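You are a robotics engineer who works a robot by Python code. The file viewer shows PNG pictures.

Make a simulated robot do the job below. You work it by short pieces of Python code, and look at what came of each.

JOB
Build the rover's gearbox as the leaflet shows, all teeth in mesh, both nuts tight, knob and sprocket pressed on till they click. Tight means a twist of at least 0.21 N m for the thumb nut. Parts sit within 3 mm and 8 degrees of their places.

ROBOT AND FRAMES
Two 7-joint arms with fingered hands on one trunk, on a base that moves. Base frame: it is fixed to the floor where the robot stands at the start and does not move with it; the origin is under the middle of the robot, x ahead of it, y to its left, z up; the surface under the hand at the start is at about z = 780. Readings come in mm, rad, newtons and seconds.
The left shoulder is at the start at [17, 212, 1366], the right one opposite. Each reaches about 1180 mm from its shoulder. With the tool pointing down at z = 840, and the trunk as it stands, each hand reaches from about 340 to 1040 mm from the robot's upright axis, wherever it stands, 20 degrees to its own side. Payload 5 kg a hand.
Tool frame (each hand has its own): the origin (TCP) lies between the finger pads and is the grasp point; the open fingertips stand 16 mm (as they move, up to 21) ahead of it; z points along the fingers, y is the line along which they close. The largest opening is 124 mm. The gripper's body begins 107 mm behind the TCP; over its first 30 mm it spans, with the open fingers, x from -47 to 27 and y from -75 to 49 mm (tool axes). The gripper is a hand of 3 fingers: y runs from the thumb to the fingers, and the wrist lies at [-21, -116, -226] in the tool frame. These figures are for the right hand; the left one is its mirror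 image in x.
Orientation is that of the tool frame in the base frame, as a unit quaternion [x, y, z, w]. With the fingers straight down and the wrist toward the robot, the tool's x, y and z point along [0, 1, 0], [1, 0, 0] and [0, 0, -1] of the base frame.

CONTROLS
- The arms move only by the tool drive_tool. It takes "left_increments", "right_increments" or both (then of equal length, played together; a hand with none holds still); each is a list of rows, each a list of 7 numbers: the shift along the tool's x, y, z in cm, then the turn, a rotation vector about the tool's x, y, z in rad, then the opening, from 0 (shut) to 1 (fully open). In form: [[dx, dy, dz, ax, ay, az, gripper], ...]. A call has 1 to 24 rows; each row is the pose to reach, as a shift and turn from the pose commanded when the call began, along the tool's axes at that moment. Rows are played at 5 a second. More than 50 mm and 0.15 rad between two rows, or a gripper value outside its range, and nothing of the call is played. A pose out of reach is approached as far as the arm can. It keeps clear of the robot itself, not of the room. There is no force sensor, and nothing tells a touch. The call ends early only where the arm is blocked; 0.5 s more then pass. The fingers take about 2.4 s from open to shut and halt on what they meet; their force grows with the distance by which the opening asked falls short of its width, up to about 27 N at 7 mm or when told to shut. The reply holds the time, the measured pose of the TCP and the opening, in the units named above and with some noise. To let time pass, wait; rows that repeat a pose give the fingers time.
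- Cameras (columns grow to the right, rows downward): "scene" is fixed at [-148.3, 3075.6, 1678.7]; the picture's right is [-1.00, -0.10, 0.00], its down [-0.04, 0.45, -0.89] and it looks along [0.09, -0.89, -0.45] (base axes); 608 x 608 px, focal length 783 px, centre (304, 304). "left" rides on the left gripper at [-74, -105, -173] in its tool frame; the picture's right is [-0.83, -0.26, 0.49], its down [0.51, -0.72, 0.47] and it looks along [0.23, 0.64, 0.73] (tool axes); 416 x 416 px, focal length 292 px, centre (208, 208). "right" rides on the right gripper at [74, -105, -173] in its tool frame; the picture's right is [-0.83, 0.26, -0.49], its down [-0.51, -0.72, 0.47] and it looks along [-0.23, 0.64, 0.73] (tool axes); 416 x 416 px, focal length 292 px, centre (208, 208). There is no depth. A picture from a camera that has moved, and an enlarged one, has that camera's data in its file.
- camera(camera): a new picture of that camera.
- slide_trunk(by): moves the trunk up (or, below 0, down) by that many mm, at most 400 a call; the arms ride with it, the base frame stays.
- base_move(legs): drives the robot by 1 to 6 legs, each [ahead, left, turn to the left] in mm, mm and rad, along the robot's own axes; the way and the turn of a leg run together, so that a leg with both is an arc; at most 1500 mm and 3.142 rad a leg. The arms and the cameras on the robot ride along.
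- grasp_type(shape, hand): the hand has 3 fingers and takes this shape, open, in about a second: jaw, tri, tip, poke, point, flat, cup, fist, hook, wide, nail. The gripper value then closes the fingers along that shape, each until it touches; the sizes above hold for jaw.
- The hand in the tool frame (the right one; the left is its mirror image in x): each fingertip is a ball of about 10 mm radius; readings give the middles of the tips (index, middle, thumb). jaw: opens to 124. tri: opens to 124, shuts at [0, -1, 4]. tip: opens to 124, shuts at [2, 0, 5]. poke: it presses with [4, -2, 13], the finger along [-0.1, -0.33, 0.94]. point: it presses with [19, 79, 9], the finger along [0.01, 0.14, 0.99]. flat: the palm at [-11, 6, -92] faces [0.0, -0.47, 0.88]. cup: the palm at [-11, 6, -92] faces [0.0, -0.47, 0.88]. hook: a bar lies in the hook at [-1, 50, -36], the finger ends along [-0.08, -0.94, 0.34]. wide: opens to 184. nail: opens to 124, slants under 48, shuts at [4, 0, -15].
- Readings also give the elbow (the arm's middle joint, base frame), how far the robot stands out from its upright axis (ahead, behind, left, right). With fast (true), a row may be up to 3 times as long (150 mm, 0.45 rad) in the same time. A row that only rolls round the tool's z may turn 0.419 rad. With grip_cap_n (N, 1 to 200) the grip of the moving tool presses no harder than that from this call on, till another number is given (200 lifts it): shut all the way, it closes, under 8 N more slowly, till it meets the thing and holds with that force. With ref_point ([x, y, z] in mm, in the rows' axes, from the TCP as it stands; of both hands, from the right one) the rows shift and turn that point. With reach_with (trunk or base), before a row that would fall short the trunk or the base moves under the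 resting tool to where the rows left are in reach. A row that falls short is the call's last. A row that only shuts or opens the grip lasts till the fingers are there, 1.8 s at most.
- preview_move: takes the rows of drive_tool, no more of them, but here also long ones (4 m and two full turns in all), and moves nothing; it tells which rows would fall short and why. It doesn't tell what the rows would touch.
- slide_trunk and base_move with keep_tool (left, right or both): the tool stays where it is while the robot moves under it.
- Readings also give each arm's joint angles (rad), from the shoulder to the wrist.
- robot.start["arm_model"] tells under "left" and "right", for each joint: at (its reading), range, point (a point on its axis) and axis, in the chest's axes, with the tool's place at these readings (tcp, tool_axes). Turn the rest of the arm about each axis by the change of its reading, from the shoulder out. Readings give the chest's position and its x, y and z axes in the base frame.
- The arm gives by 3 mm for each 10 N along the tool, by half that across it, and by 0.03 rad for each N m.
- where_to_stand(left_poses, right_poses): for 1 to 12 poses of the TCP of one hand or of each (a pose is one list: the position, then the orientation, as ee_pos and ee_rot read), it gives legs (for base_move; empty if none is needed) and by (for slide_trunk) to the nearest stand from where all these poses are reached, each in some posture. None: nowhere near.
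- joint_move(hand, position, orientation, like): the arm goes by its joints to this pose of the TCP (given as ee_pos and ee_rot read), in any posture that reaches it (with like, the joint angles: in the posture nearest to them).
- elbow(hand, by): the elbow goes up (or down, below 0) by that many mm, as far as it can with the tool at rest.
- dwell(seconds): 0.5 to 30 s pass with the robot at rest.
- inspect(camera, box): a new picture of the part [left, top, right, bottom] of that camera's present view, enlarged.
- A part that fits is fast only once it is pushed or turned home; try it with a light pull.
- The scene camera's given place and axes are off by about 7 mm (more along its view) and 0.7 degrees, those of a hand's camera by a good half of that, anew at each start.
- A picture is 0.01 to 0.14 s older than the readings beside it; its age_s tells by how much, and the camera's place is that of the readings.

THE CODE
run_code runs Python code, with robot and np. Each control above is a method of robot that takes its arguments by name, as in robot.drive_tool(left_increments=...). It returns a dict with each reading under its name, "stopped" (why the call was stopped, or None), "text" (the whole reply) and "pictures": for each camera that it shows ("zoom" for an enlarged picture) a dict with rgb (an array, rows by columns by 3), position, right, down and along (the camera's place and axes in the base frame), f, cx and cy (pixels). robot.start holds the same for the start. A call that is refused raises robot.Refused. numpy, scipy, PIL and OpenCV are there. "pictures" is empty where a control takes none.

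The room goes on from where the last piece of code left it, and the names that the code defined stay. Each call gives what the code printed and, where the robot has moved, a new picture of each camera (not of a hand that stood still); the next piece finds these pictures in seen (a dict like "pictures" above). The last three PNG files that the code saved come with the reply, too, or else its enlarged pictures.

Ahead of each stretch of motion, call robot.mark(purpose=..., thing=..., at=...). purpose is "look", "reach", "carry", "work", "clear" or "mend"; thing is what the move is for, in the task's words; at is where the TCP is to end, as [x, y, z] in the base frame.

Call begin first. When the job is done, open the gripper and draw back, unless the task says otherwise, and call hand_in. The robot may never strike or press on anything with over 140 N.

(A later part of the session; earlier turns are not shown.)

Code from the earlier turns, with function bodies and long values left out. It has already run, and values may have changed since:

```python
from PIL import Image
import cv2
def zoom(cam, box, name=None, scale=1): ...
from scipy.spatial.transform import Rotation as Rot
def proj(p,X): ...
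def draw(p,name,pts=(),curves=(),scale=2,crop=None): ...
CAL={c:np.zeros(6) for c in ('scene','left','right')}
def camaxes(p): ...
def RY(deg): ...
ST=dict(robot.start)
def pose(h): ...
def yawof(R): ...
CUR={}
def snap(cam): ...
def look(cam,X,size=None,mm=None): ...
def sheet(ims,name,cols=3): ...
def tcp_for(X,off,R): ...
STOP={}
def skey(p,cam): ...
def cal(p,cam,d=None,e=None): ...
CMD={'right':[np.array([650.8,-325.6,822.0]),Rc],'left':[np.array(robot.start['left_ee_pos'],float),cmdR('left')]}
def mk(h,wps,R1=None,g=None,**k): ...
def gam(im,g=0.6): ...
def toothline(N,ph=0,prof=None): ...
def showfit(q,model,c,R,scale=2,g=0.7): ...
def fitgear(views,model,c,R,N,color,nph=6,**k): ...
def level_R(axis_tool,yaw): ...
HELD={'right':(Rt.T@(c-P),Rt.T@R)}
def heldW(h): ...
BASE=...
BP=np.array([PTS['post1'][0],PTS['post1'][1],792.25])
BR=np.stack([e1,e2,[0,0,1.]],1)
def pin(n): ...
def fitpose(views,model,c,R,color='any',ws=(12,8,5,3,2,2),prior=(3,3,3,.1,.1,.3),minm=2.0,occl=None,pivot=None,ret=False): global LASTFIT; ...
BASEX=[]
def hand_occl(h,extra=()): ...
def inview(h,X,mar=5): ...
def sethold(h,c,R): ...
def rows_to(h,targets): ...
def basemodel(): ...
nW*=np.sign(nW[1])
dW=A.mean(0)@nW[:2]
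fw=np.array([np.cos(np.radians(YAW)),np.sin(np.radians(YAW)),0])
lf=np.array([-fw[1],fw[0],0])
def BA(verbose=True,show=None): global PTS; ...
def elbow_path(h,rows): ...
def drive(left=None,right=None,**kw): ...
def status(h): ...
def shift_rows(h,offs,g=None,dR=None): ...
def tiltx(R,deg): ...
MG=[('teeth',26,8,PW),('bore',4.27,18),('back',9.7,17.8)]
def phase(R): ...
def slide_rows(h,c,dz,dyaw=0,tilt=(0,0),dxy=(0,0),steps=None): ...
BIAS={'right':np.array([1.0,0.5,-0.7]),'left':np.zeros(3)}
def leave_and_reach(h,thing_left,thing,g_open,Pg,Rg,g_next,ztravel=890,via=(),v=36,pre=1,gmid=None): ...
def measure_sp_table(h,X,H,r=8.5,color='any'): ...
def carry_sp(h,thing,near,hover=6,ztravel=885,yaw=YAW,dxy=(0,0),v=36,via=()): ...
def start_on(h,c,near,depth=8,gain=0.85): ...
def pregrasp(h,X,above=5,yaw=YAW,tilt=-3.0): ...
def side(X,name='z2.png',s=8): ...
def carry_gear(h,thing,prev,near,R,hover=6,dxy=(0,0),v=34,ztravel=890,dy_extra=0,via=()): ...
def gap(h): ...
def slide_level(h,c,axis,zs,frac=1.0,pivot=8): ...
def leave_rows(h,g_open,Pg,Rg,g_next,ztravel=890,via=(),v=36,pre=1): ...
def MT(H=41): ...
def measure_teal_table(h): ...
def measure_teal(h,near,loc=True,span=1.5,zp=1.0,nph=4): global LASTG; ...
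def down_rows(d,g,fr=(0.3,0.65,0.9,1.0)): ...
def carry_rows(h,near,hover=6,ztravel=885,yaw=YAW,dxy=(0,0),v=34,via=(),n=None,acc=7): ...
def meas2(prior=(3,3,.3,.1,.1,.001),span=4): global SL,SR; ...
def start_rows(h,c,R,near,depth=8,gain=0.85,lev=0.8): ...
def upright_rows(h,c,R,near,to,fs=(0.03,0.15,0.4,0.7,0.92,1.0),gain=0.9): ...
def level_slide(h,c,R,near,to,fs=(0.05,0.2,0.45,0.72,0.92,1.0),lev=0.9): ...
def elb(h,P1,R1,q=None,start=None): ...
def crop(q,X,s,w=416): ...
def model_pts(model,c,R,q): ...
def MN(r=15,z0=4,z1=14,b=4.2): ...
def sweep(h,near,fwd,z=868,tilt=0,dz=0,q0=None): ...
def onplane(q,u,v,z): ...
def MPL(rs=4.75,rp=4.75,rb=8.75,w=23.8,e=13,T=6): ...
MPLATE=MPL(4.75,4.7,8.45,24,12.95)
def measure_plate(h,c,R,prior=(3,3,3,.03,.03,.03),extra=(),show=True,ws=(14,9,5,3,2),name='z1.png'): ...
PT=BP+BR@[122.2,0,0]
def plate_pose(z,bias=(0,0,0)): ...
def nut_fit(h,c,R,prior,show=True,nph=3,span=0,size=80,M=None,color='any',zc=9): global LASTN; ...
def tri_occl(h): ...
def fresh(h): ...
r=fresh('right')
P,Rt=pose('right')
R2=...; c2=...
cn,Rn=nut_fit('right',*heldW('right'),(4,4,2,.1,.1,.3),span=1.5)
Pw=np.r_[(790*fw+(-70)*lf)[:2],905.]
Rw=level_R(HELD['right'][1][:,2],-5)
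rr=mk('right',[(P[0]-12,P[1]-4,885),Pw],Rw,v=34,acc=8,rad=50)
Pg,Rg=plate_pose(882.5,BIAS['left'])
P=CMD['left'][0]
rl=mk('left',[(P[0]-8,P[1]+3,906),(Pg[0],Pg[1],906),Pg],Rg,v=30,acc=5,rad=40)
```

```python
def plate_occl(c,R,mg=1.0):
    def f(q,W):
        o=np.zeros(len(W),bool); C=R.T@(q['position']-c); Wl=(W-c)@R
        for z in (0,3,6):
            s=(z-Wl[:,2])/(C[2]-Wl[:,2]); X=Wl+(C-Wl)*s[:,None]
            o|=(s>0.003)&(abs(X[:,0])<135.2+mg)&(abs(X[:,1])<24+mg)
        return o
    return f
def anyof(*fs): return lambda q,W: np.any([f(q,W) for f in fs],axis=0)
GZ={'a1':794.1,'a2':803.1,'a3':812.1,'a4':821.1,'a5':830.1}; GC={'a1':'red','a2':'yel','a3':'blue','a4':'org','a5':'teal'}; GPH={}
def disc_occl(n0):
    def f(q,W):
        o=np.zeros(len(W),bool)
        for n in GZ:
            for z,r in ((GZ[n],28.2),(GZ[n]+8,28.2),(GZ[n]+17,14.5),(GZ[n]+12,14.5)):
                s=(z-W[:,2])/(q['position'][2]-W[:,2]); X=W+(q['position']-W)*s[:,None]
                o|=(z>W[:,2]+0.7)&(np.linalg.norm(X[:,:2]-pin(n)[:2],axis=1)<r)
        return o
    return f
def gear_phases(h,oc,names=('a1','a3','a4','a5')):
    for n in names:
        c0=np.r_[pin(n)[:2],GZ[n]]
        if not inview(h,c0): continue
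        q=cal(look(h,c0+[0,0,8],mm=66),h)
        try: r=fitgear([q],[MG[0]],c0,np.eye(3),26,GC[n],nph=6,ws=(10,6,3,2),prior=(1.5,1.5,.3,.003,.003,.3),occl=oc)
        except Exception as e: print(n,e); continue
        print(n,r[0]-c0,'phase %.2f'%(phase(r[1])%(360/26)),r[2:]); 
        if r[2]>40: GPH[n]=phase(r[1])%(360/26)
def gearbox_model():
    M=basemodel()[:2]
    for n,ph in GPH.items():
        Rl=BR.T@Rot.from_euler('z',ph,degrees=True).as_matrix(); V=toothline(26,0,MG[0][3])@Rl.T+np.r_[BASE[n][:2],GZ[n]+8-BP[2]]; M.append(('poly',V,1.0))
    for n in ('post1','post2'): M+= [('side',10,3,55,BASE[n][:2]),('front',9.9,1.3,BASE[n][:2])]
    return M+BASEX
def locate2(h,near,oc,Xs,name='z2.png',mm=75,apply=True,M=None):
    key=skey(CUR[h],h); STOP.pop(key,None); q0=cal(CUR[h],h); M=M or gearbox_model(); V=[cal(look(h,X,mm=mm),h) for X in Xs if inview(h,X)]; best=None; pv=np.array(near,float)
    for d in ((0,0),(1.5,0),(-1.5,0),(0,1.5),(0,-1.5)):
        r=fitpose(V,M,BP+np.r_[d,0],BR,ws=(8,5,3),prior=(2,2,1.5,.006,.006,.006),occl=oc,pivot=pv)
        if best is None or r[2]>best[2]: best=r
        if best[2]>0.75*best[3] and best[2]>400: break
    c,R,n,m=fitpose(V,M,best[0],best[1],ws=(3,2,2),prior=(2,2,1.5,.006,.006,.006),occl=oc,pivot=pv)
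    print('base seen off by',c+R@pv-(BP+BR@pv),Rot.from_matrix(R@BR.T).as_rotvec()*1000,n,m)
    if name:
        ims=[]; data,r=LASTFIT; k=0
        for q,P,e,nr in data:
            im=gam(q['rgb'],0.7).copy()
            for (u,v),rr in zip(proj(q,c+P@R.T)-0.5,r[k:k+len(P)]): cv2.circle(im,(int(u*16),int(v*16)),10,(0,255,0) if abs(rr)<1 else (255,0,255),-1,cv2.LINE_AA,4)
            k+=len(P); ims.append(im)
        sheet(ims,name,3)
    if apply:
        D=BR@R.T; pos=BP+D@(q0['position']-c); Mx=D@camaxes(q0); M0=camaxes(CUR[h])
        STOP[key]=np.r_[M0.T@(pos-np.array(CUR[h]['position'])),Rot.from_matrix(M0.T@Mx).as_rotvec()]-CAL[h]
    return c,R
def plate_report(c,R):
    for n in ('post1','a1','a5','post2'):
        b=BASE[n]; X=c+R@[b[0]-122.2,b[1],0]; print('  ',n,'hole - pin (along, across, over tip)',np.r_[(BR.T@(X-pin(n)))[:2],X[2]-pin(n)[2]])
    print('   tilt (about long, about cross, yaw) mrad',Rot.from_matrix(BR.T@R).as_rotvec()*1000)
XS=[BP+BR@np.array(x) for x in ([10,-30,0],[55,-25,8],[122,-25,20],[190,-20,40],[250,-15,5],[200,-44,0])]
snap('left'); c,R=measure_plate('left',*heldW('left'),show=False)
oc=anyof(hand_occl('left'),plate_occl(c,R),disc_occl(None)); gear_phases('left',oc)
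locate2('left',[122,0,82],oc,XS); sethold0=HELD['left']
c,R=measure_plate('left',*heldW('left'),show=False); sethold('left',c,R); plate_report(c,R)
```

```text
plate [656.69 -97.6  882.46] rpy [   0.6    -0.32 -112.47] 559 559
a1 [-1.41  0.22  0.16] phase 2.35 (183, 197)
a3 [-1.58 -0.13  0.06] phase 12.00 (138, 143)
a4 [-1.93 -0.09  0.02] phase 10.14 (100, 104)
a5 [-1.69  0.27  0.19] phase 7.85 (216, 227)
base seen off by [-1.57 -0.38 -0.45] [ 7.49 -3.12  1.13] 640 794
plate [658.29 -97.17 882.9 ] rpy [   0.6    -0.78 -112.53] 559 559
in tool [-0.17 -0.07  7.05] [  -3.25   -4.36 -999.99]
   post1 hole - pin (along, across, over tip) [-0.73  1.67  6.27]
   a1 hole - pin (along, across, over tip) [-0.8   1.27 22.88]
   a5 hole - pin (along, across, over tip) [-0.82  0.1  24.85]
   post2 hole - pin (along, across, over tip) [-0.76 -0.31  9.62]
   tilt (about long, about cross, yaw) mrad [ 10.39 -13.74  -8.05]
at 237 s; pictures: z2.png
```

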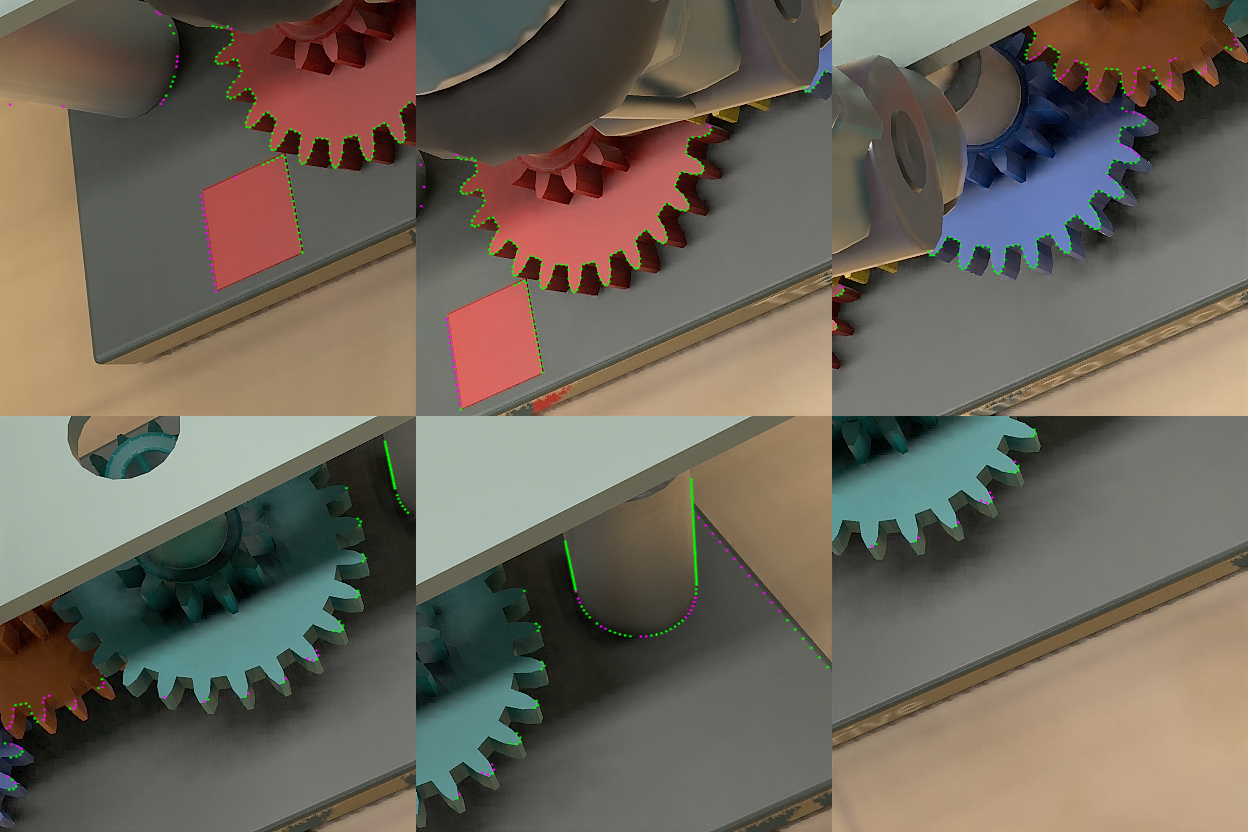

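```python
def disc_occl(n0=None):
    def f(q,W):
        o=np.zeros(len(W),bool)
        for n in GZ:
            for z,r in ((GZ[n],28.2),(GZ[n]+8,28.2),(GZ[n]+17,14.5),(GZ[n]+12,14.5)):
                s=(z-W[:,2])/(q['position'][2]-W[:,2]); X=W+(q['position']-W)*s[:,None]
                o|=(z>W[:,2]+3)&(np.linalg.norm(X[:,:2]-pin(n)[:2],axis=1)<r)
        return o
    return f
STOP.pop(skey(CUR['left'],'left'),None); c,R=measure_plate('left',*heldW('left'),show=False)
oc=anyof(hand_occl('left'),plate_occl(c,R),disc_occl(None))
locate2('left',[122,0,82],oc,XS)
c,R=measure_plate('left',*heldW('left'),show=False); sethold('left',c,R); plate_report(c,R)
snap('scene'); qs=cal(look('scene',pin('post2')),'scene'); im=showfit(qs,MPLATE,c,R,6); 
for X in (pin('post2'),pin('post2')-[0,0,25],pin('a5')+[0,0,13.1]): cv2.drawMarker(im,tuple((proj(qs,X)*6).astype(int).tolist()),(255,0,255),cv2.MARKER_CROSS,20,1)
u,v=(proj(qs,pin('post2'))*6).astype(int); Image.fromarray(im[v-300:v+300,u-500:u+500]).save('z3.png')
```

```text
plate [656.68 -97.6  882.45] rpy [   0.59   -0.32 -112.47] 563 563
base seen off by [-1.59 -0.02 -0.22] [ 3.36 -3.06  0.24] 863 1005
plate [658.3  -97.56 882.67] rpy [   0.5    -0.56 -112.48] 563 563
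in tool [-0.17 -0.07  7.05] [  -3.32   -4.18 -999.99]
   post1 hole - pin (along, across, over tip) [-0.38  1.73  6.51]
   a1 hole - pin (along, across, over tip) [-0.44  1.36 22.94]
   a5 hole - pin (along, across, over tip) [-0.45  0.33 24.35]
   post2 hole - pin (along, across, over tip) [-0.4  -0.04  8.9 ]
   tilt (about long, about cross, yaw) mrad [ 8.7  -9.82 -7.17]
at 237 s; pictures: z2.png, z3.png
```

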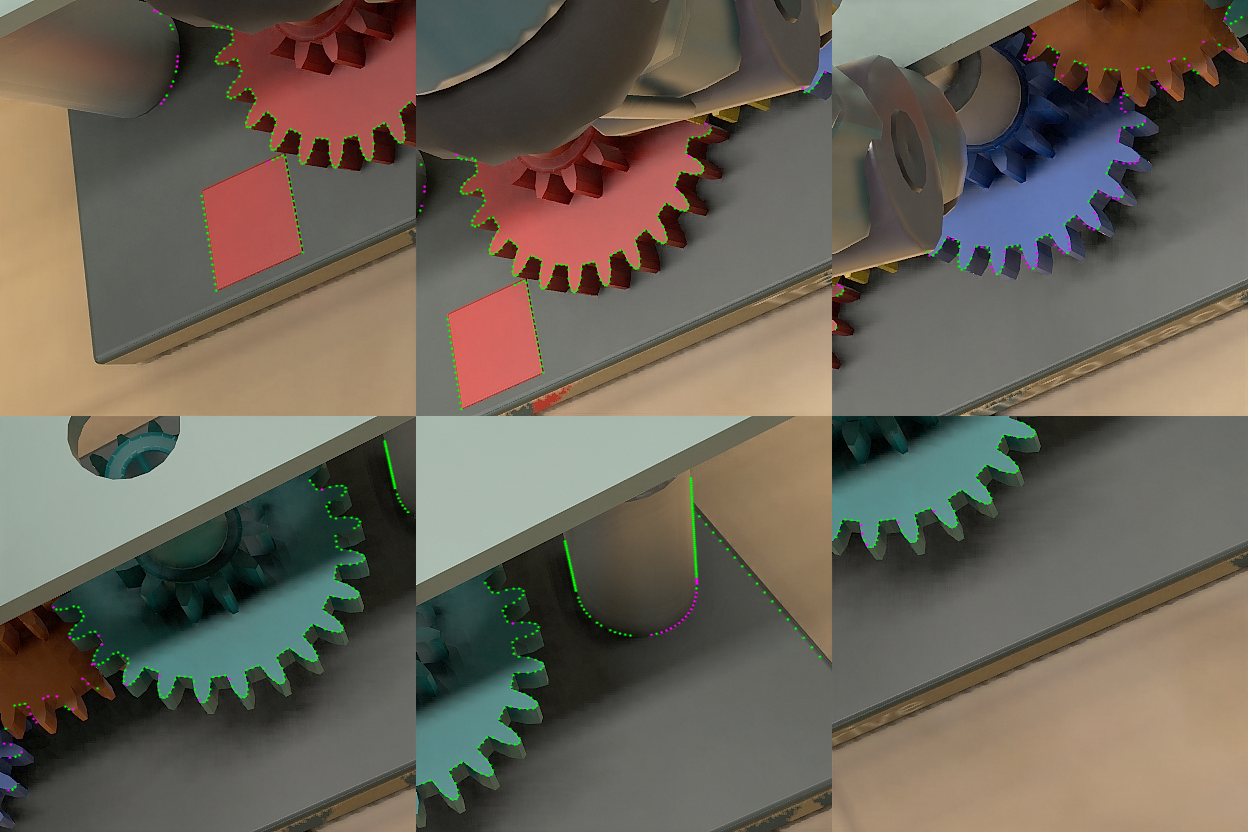

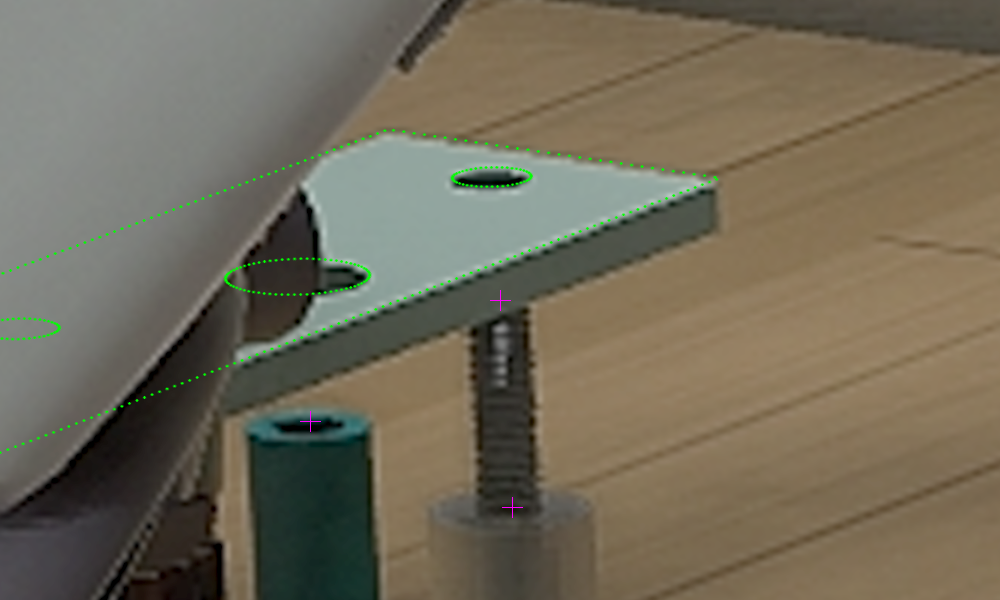

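```python
def plate_rows(c,R,zs,gain=0.9,lev=0.8,ks=None):
    P,Rc=CMD['left']; rv=Rot.from_matrix(BR@R.T).as_rotvec()*[lev,lev,gain]; off=(PT-c)[:2]*gain; T=[]
    for i,z in enumerate(zs):
        k=min(1,(i+1)/2); D=Rot.from_rotvec(rv*k).as_matrix(); T.append((c+D@(P-c)+np.r_[off*k,z-c[2]],D@Rc,None))
    return rows_to('left',T)
def plate_check(side_=True):
    global c,R
    snap('left'); c,R=measure_plate('left',*heldW('left'),show=False)
    oc=anyof(hand_occl('left'),plate_occl(c,R),disc_occl(None))
    locate2('left',[122,0,82],oc,XS,name=None)
    c,R=measure_plate('left',*heldW('left'),show=True); sethold('left',c,R); plate_report(c,R)
    if side_: side(PT+[0,0,60],s=3,name='z3.png')
drive(left=plate_rows(c,R,[880.5,878,876,874.3,872.6])); status('left'); plate_check()
```

```text
left t 238.6 P [656.7 -96.9 879.7] err [-0.05  0.6  -0.07] yaw -21.35 z-axis [-6.1 -1.7] open 41.5 tips [[-13.7, 29.4, 5.0], [11.9, 29.7, 5.1], [0.1, -31.4, 2.7]] elbow-wall 233
plate [656.61 -96.05 873.12] rpy [  -0.13   -0.03 -111.99] 544 544
base seen off by [-0.85  0.71  0.46] [ 4.18 -1.07 -0.56] 748 878
plate [657.46 -96.77 872.66] rpy [  -0.1    -0.27 -111.96] 544 544
in tool [ 0.78 -0.36  6.58] [  -3.34   -2.71 -999.99]
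   post1 hole - pin (along, across, over tip) [-0.8  -0.46 -2.89]
   a1 hole - pin (along, across, over tip) [-0.79 -0.37 13.36]
   a5 hole - pin (along, across, over tip) [-0.79 -0.1  14.05]
   post2 hole - pin (along, across, over tip) [-0.8  -0.   -1.72]
   tilt (about long, about cross, yaw) mrad [-1.74 -4.8   1.88]
at 239 s; pictures: scene, left, z1.png, z3.png
```

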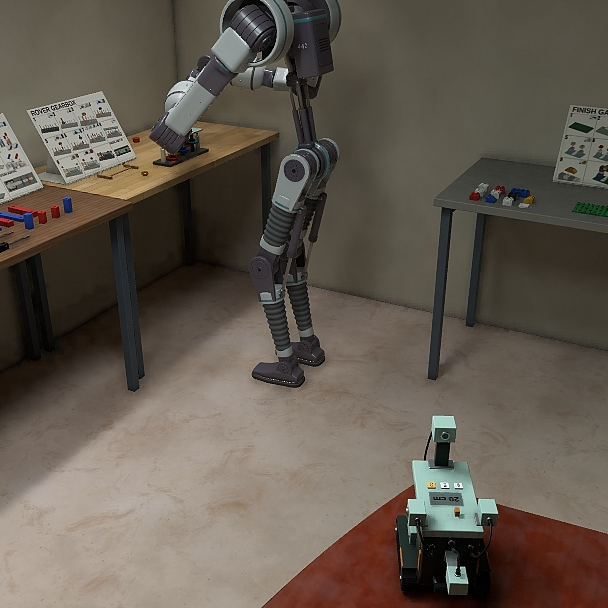

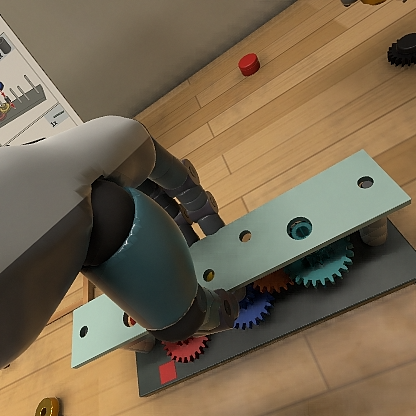

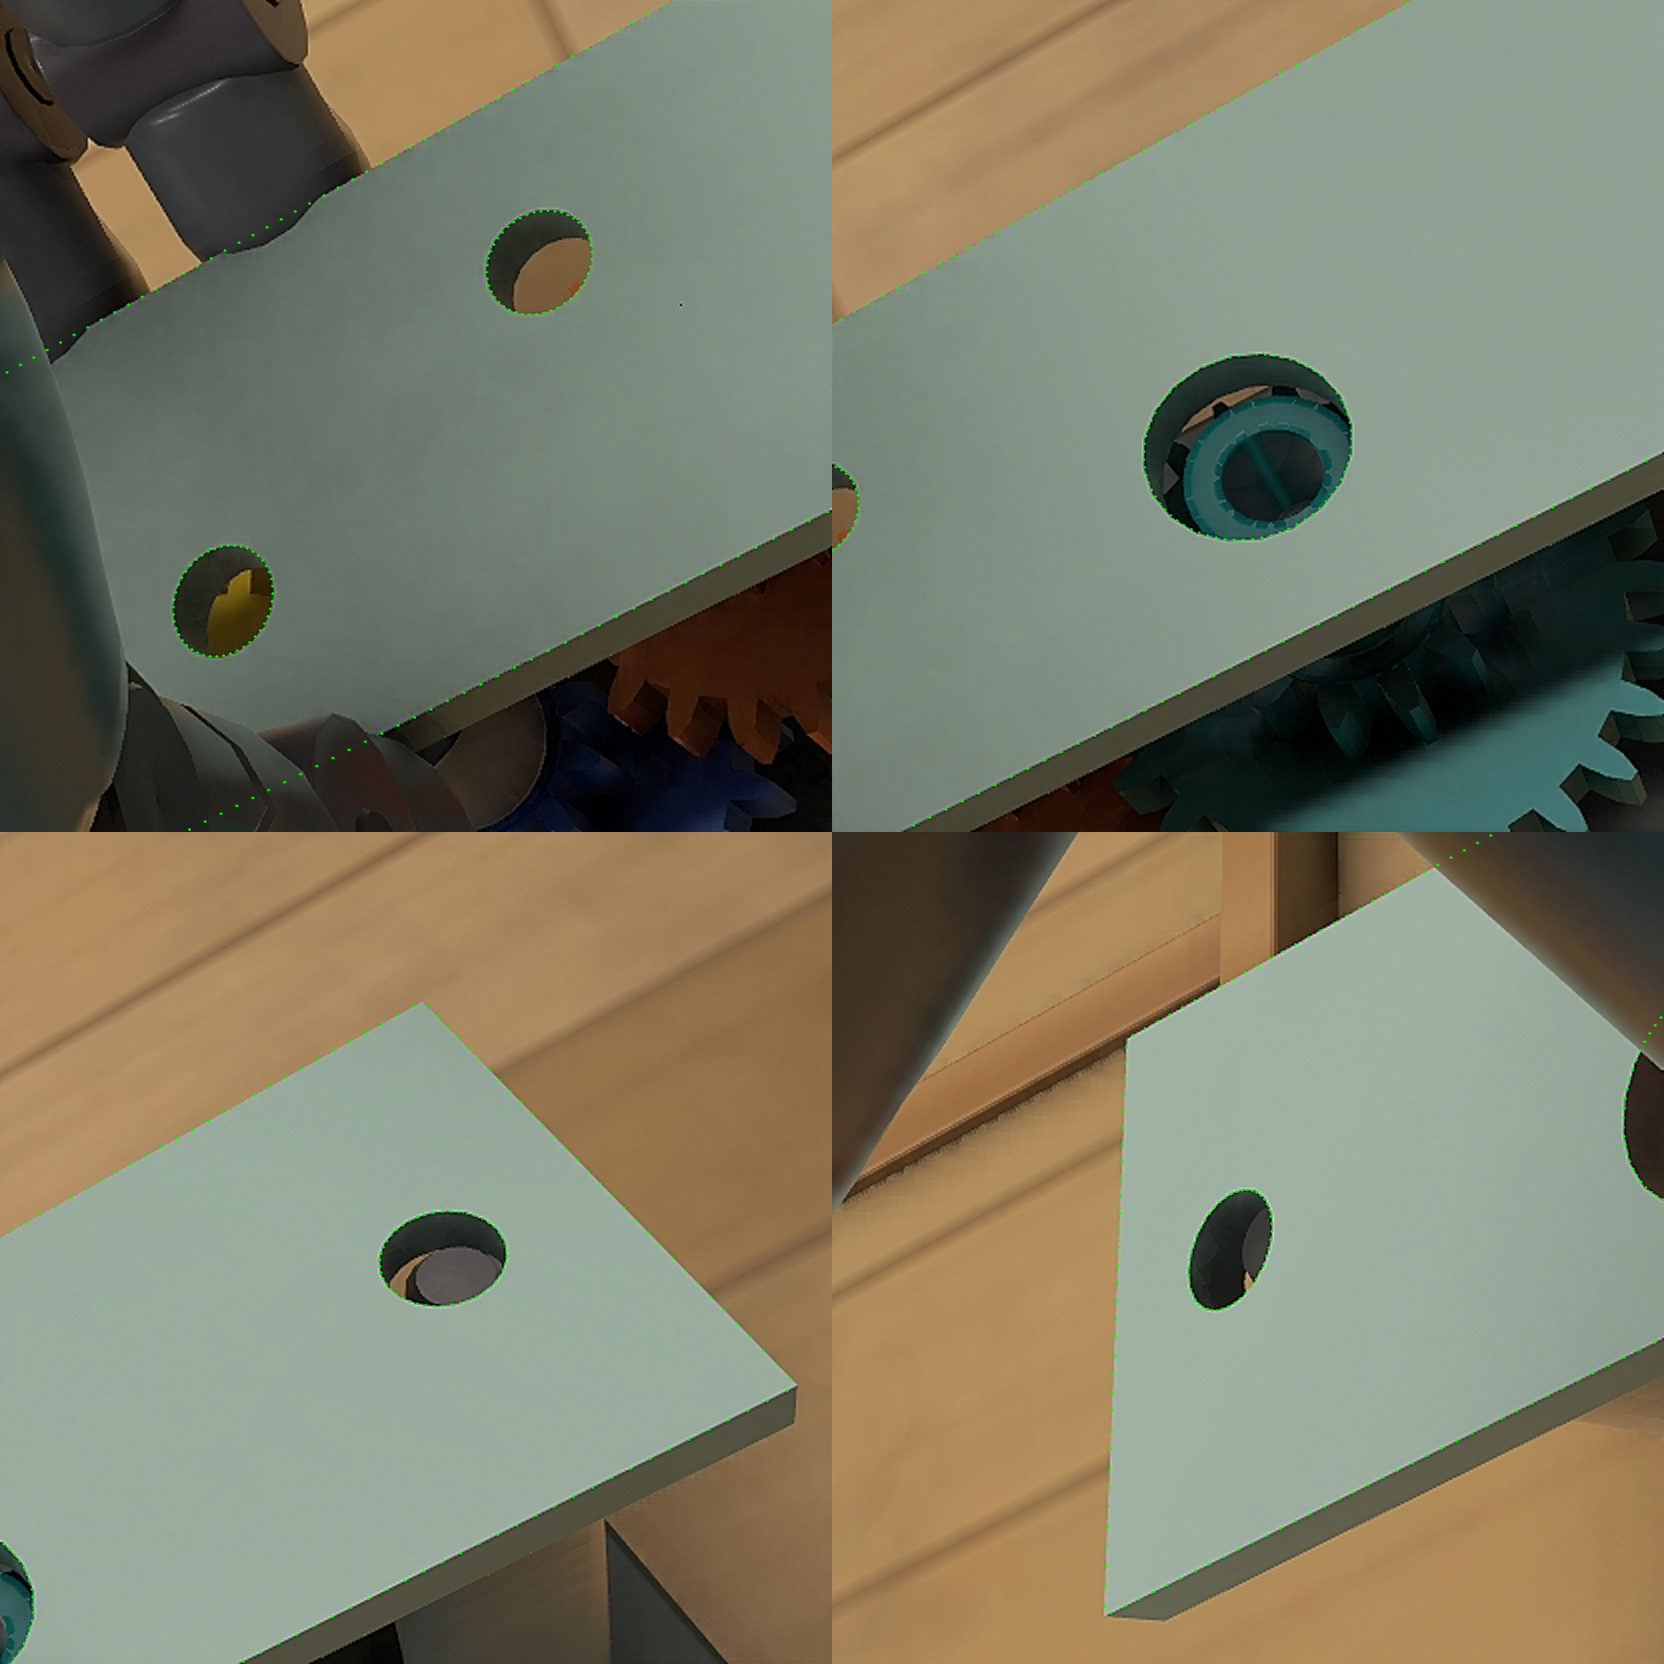

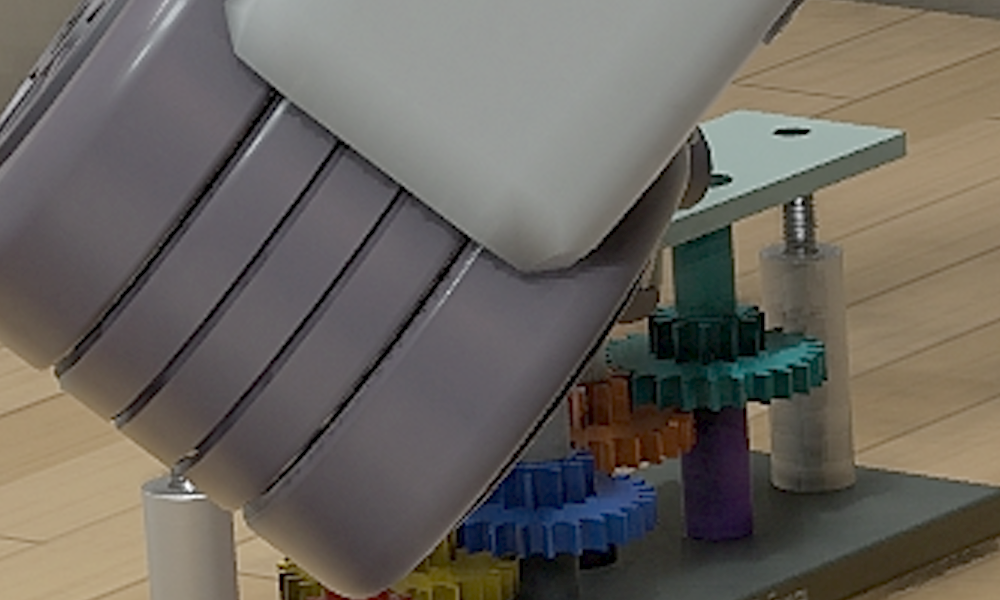

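```python
drive(left=plate_rows(c,R,[872.6,871.5,869.5,866.5,863.5],gain=1.0)); status('left'); plate_check(False)
if c[2]<865.5 and np.abs(Rot.from_matrix(BR.T@R).as_rotvec()[:2]).max()<0.025:
    drive(left=plate_rows(c,R,[861,858.5,856,853,850.6],gain=0.8)); status('left'); plate_check()
```

```text
left t 240.0 P [657.4 -99.  870.4] err [ 0.75 -0.65 -0.21] yaw -21.35 z-axis [ 2.3 -3.3] open 41.5 tips [[-13.7, 29.4, 5.0], [11.9, 29.7, 5.1], [0.1, -31.4, 2.7]] elbow-wall 233
plate [656.38 -98.5  863.35] rpy [   0.4    -0.17 -111.77] 561 567
base seen off by [-1.23 -0.16 -0.68] [ 1.54 -3.69  1.16] 695 826
plate [657.57 -98.36 864.02] rpy [   0.23   -0.33 -111.84] 562 568
in tool [ 0.11 -1.15  7.05] [   0.75   -3.62 -999.99]
   post1 hole - pin (along, across, over tip) [  0.64  -0.02 -11.64]
   a1 hole - pin (along, across, over tip) [0.66 0.18 4.62]
   a5 hole - pin (along, across, over tip) [0.66 0.75 5.45]
   post2 hole - pin (along, across, over tip) [  0.63   0.96 -10.23]
   tilt (about long, about cross, yaw) mrad [ 4.11 -5.74  4.02]
left t 241.3 P [656.8 -97.3 859. ] err [0.3  0.48 1.81] yaw -21.60 z-axis [-1.2  8.9] open 41.5 tips [[-13.7, 29.4, 5.0], [11.9, 29.7, 5.1], [0.1, -31.4, 2.7]] elbow-wall 233
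plate [655.91 -97.14 850.14] rpy [   0.1     0.57 -111.95] 548 567
base seen off by [-1.07  0.49 -0.8 ] [ 3.66 -2.94  1.5 ] 583 681
plate [656.91 -97.73 850.94] rpy [   0.03    0.31 -112.04] 547 565
in tool [-0.25 -0.84  8.87] [  -2.1    -6.26 -999.98]
   post1 hole - pin (along, across, over tip) [  0.29  -0.45 -23.36]
   a1 hole - pin (along, across, over tip) [ 0.29 -0.42 -7.63]
   a5 hole - pin (along, across, over tip) [ 0.29 -0.34 -8.41]
   post2 hole - pin (along, across, over tip) [  0.29  -0.32 -24.68]
   tilt (about long, about cross, yaw) mrad [0.47 5.42 0.54]
at 241 s; pictures: scene, left, z1.png, z3.png
```

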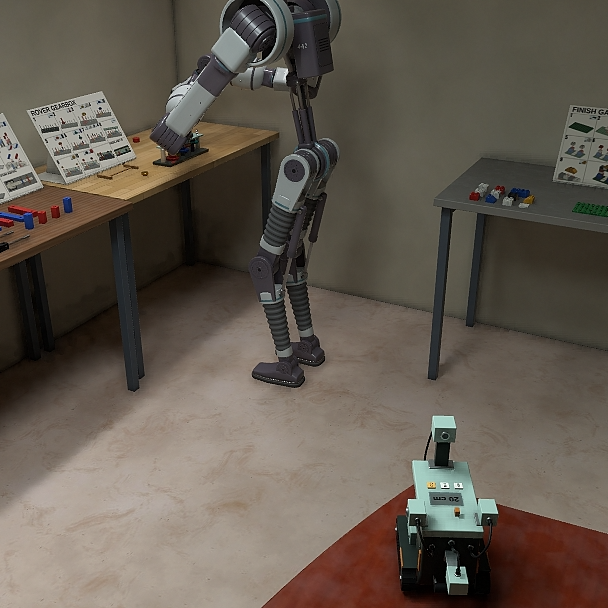

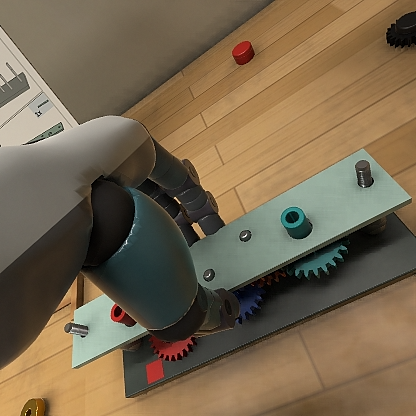

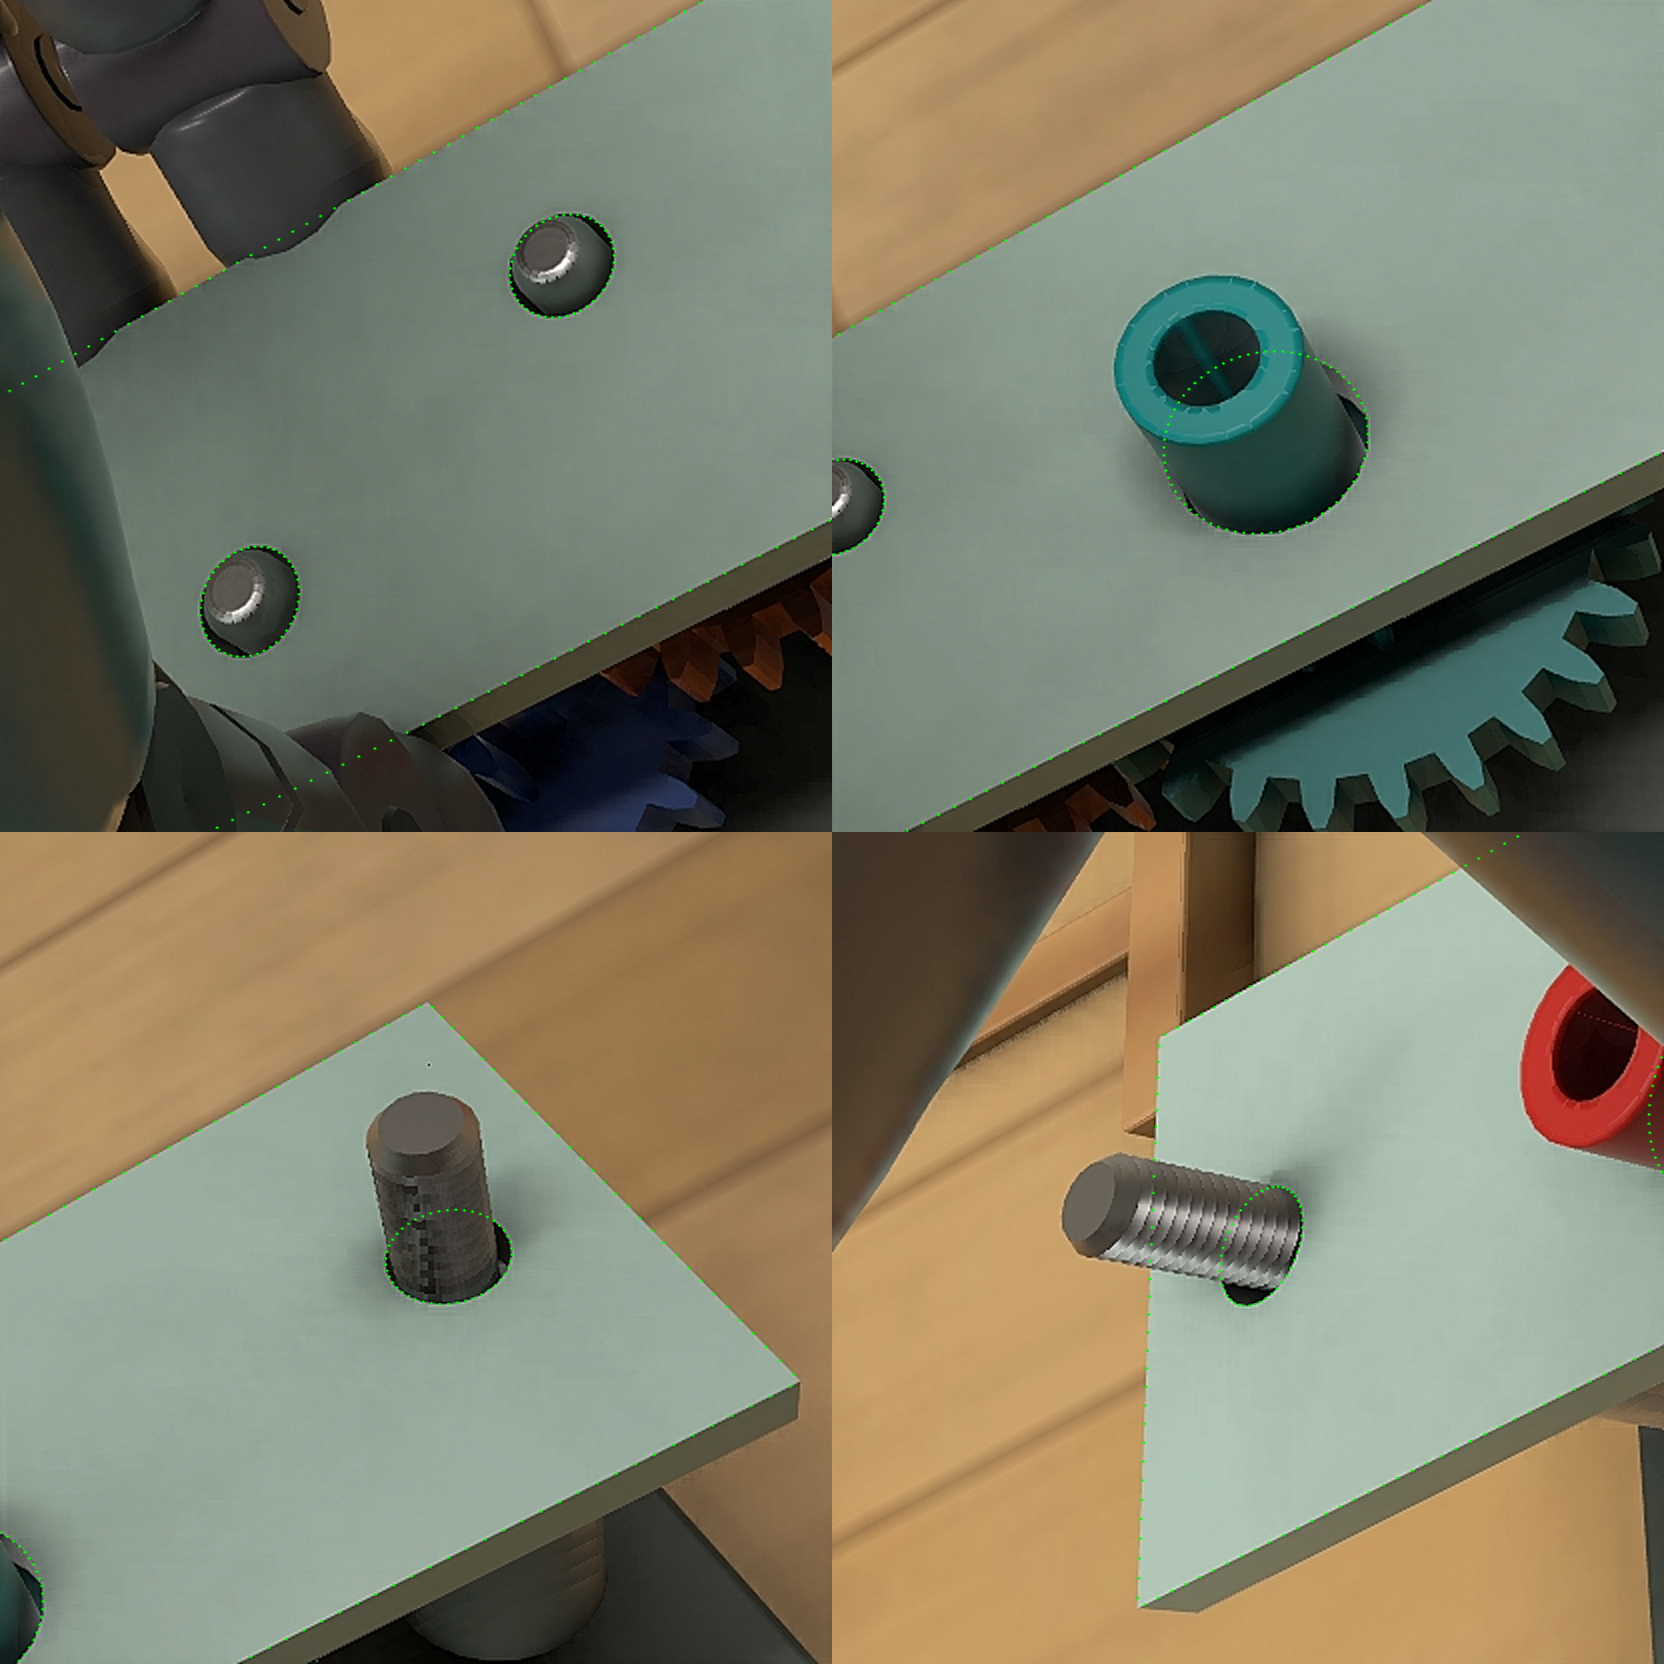

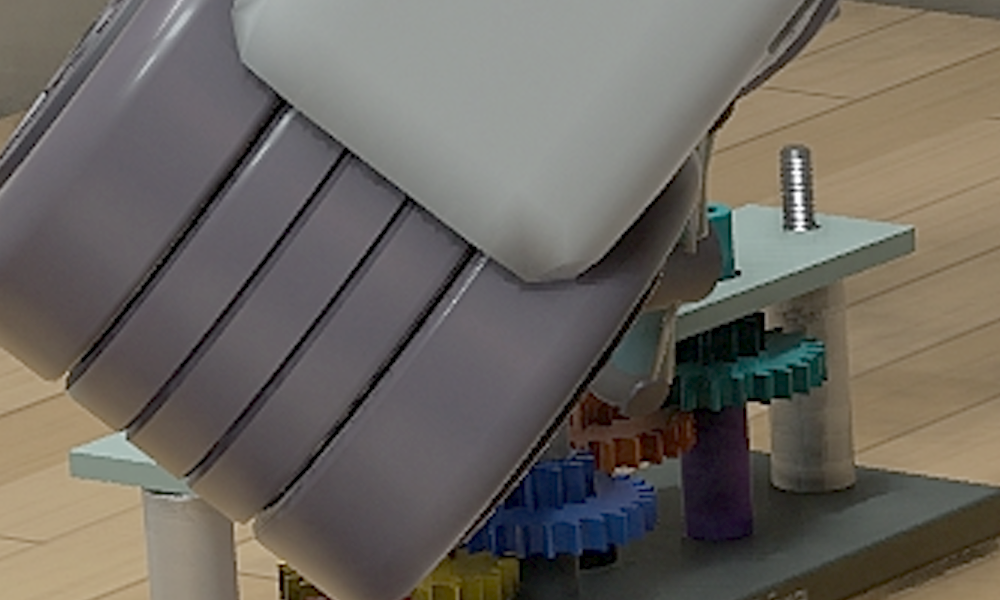

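```python
drive(left=shift_rows('left',[[0,0,-1.3]]))
PgL=np.r_[PTS['nut1'][:2],812.]; RgL=tiltx(RY(-22),-3)
rl=leave_rows('left',0.5,PgL,RgL,0.33,ztravel=896,pre=3,v=34)
Y0=-22+135; Rg=level_R(HELD['right'][1][:,2],Y0); Pg=tcp_for(pin('post2')+[0,0,6]-np.array([0.5,0.3,-1]),HELD['right'][0],Rg); P=CMD['right'][0]
def both_rows(n):
    # right: glide to the post while rolling about the vertical
    R0_=CMD['right'][1]; y0=yawof(R0_); T=[]
    for i in range(1,n+1):
        f=i/n; s=f*f*(3-2*f); X=P+(Pg-P)*s+[0,0,16*np.sin(np.pi*f)]; fr=0.5*(s+f); T.append((X,level_R(HELD['right'][1][:,2],y0+(Y0-y0)*fr),None))
    return rows_to('right',T)
n=19; rr=both_rows(n); k=5; rr=[[0,0,0,0,0,0,0.]]*k+rr; rl=rl+[rl[-1]]*(len(rr)-len(rl)); print(len(rl),len(rr))
print(robot.preview_move(left_increments=rl,right_increments=rr)['text'][:300]); print([round(e@nW-dW) for _,e in elbow_path('right',rr)], elbow_path('right',rr)[-1][0])
print(max(np.linalg.norm((Rot.from_rotvec(a[3:6]).inv()*Rot.from_rotvec(b[3:6])).as_rotvec()) for a,b in zip(rr[:-1],rr[1:])))
```

```text
24 24
every row is in reach
left fingertips at the last pose, as now bent (base frame): [[765.0, 139.0, 809.0], [774.0, 162.0, 809.0], [712.0, 174.0, 807.0]]
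right fingertips at the last pose, as now bent (base frame): [[595.0, -203.0, 893.0], [618.0, -194.0, 893.0], [621.0, -233.0, 893.0]]
[231, 231, 231, 231, 231, 228, 225, 223, 221, 220, 220, 222, 224, 227, 230, 234, 238, 243, 248, 253, 257, 262, 266, 269] [ 0.9   0.7  -0.71  1.42  1.59 -1.89 -1.79]
0.13544497297769822
at 242 s; pictures: scene
```

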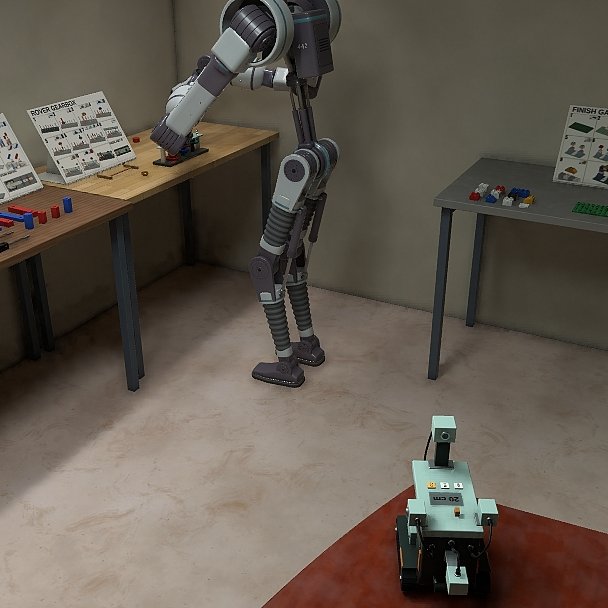

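```python
robot.mark(purpose='carry',thing='thumb nut (left hand lets go of the plate and reaches for the other nut)',at=Pg.tolist())
drive(left=rl,right=rr,grip_cap_n=12); status('left'); status('right')
side(PT+[0,0,60],s=3,name='z3.png')
snap('right'); cn,Rn=nut_fit('right',*heldW('right'),(4,4,2,.1,.1,.3),span=1.5); print(cn-pin('post2'))
```

```text
left t 248.0 P [741.3 163.8 812.9] err [-0.21  0.78  0.9 ] yaw -22.11 z-axis [ 45.  -20.3] open 39.0 tips [[-12.3, 30.1, 5.0], [11.9, 29.7, 5.1], [-0.3, -30.9, 4.0]] elbow-wall 253
right t 248.0 P [ 612.1 -214.   898.4] err [-1.06  1.16  0.88] yaw 112.94 z-axis [-29.9  26.6] open 21.0 tips [[11.6, 18.9, 5.4], [-11.7, 17.6, 3.2], [0.4, -18.9, 3.5]] elbow-wall 253
nut [ 611.78 -211.69  881.69] tilt [-1.84 17.3 ] phase 10.9 41 43
[ 0.32 -0.85  6.73]
at 248 s; pictures: scene, right, left, z3.png, z1.png
```

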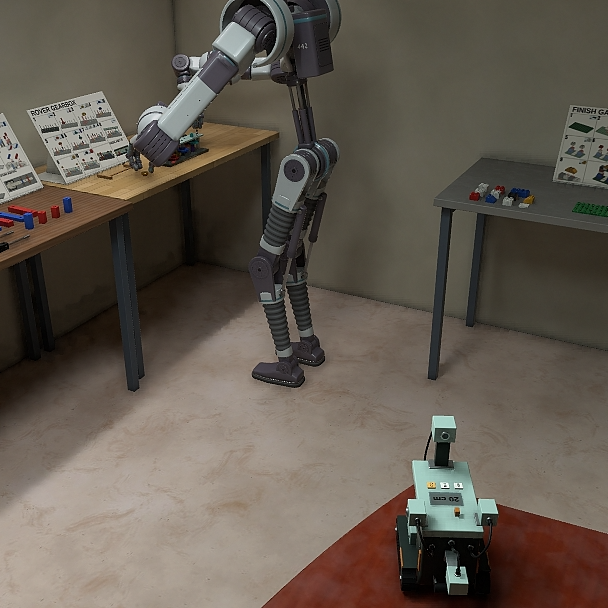

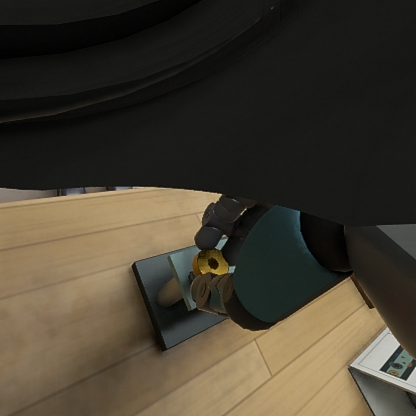

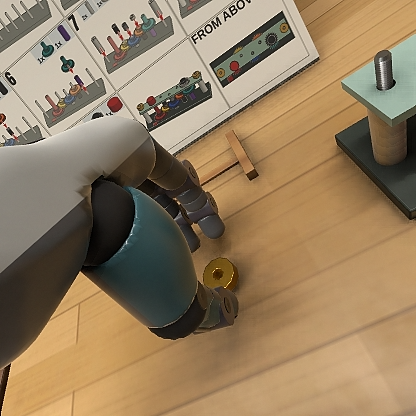

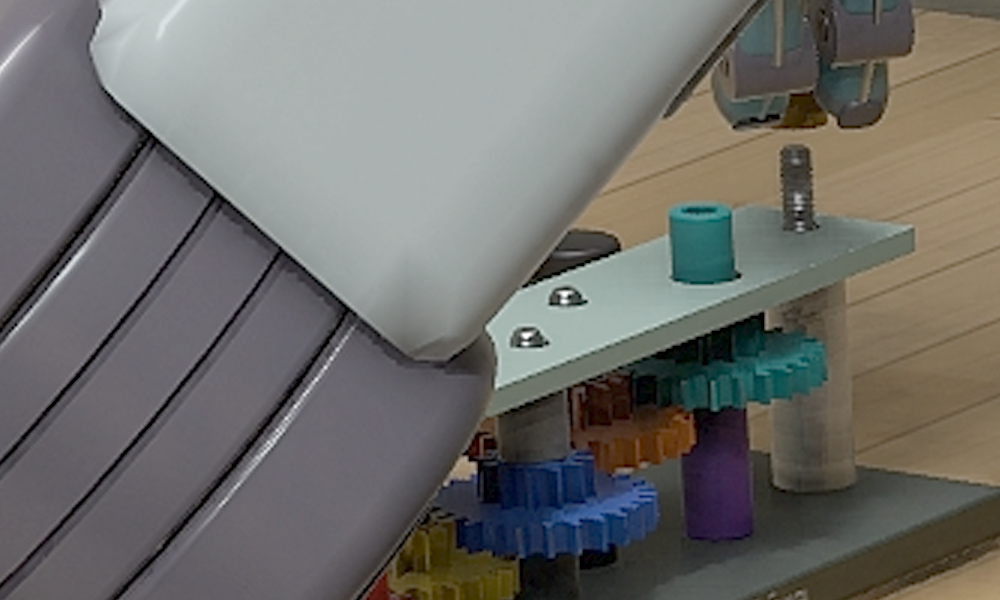

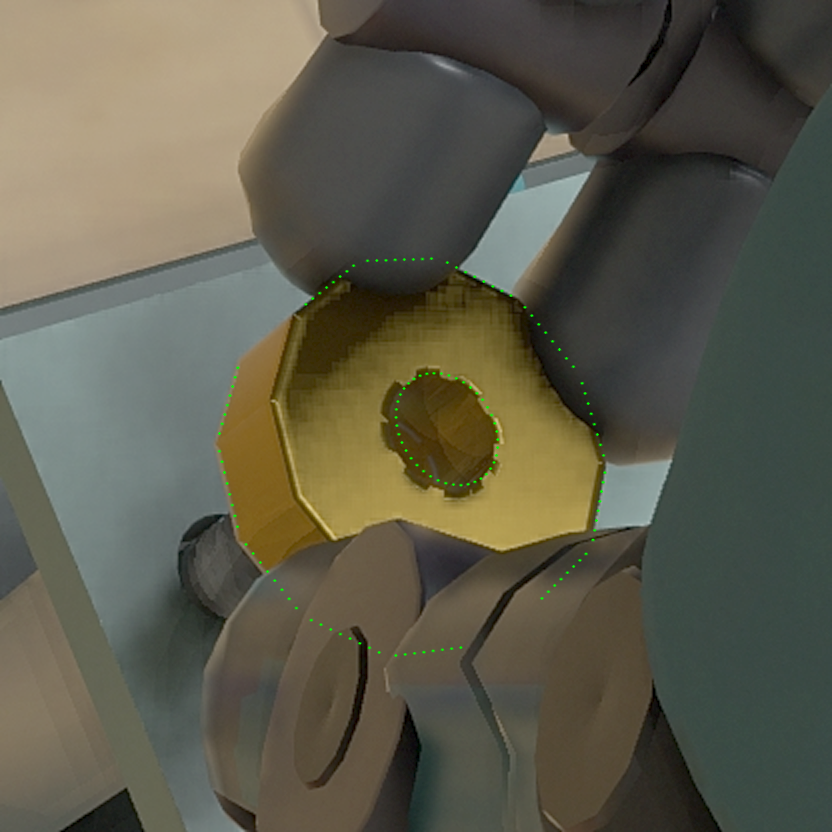

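```python
PLO=np.array([0.3,-0.35]); PLY=0.0
def plate_in_base():
    x0=122.2+PLO[0]; y0=PLO[1]; L=135.15; w=24; z=856.05-BP[2]
    return [('poly',[[x0-L,y0-w,z],[x0+L,y0-w,z],[x0+L,y0+w,z],[x0-L,y0+w,z],[x0-L,y0-w,z]],1.0)]
def top_model():
    M=basemodel()[:2]+plate_in_base()
    for n in ('post1','post2'): M+=[('side',10,3,55,BASE[n][:2]),('front',9.9,1.3,BASE[n][:2]),('side',3.9,64.5,80,BASE[n][:2]),('ring',3.0,82,BASE[n][:2])]
    for n in ('a2','a3','a4'): M.append(('ring',1.95,66,BASE[n][:2]))
    return M
CP=np.r_[(PT+BR@np.r_[PLO,0])[:2],850.05]
def under_plate(q,W):
    o=plate_occl(CP,BR,0.5)(q,W); return o&(W[:,2]<852)
def nutcap(c): return [(c+[0,0,8],c+[0,0,10],15.5)]
oc=anyof(hand_occl('right',nutcap(cn)),under_plate,disc_occl())
Xs=[BP+BR@np.array(x) for x in ([255,-20,63],[255,20,63],[258,-35,0],[258,35,0],[244,0,20],[190,44,0])]
locate2('right',BASE['post2'],oc,Xs,mm=50,M=top_model())
cn,Rn=nut_fit('right',*heldW('right'),(4,4,1,.1,.1,.3),span=1.5,show=False); print(cn-pin('post2')); sethold('right',cn,Rn)
MNS=[('ngon',12,13.85,4.5,'front'),('ngon',12,13.85,13.9,'all'),('front',8,0.2),('side',8,0.5,3.5)]
def show_scene(c,R,M,near,name='z3.png',s=10):
    snap('scene'); qs=cal(look('scene',c),'scene'); im=showfit(qs,M,c,R,s,.6)
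    for X in (pin(near),pin(near)-[0,0,19]): cv2.drawMarker(im,tuple((proj(qs,X)*s).astype(int).tolist()),(255,0,255),cv2.MARKER_CROSS,20,1)
    u,v=(proj(qs,c)*s).astype(int); Image.fromarray(im[v-350:v+350,u-500:u+500]).save(name)
show_scene(cn,Rn,MNS,'post2')
snap('left'); c1,R1=nut_fit('left',np.r_[PTS['nut1'][:2],780],np.eye(3),(4,4,.05,.002,.002,.3),nph=6,span=1.5)
```

```text
base seen off by [-1.54 -1.53  3.12] [ 12.86 -18.52  -4.98] 465 553
nut [ 613.48 -210.72  879.19] tilt [-19.86  56.94] phase 9.3 41 51
[2.02 0.13 4.23]
in tool [-0.71  1.07 16.09] [  34.91   91.62 -995.18]
nut [741.68 162.08 780.  ] tilt [-0.3  -0.09] phase 17.8 79 113
at 248 s; pictures: z2.png, z3.png, z1.png
```

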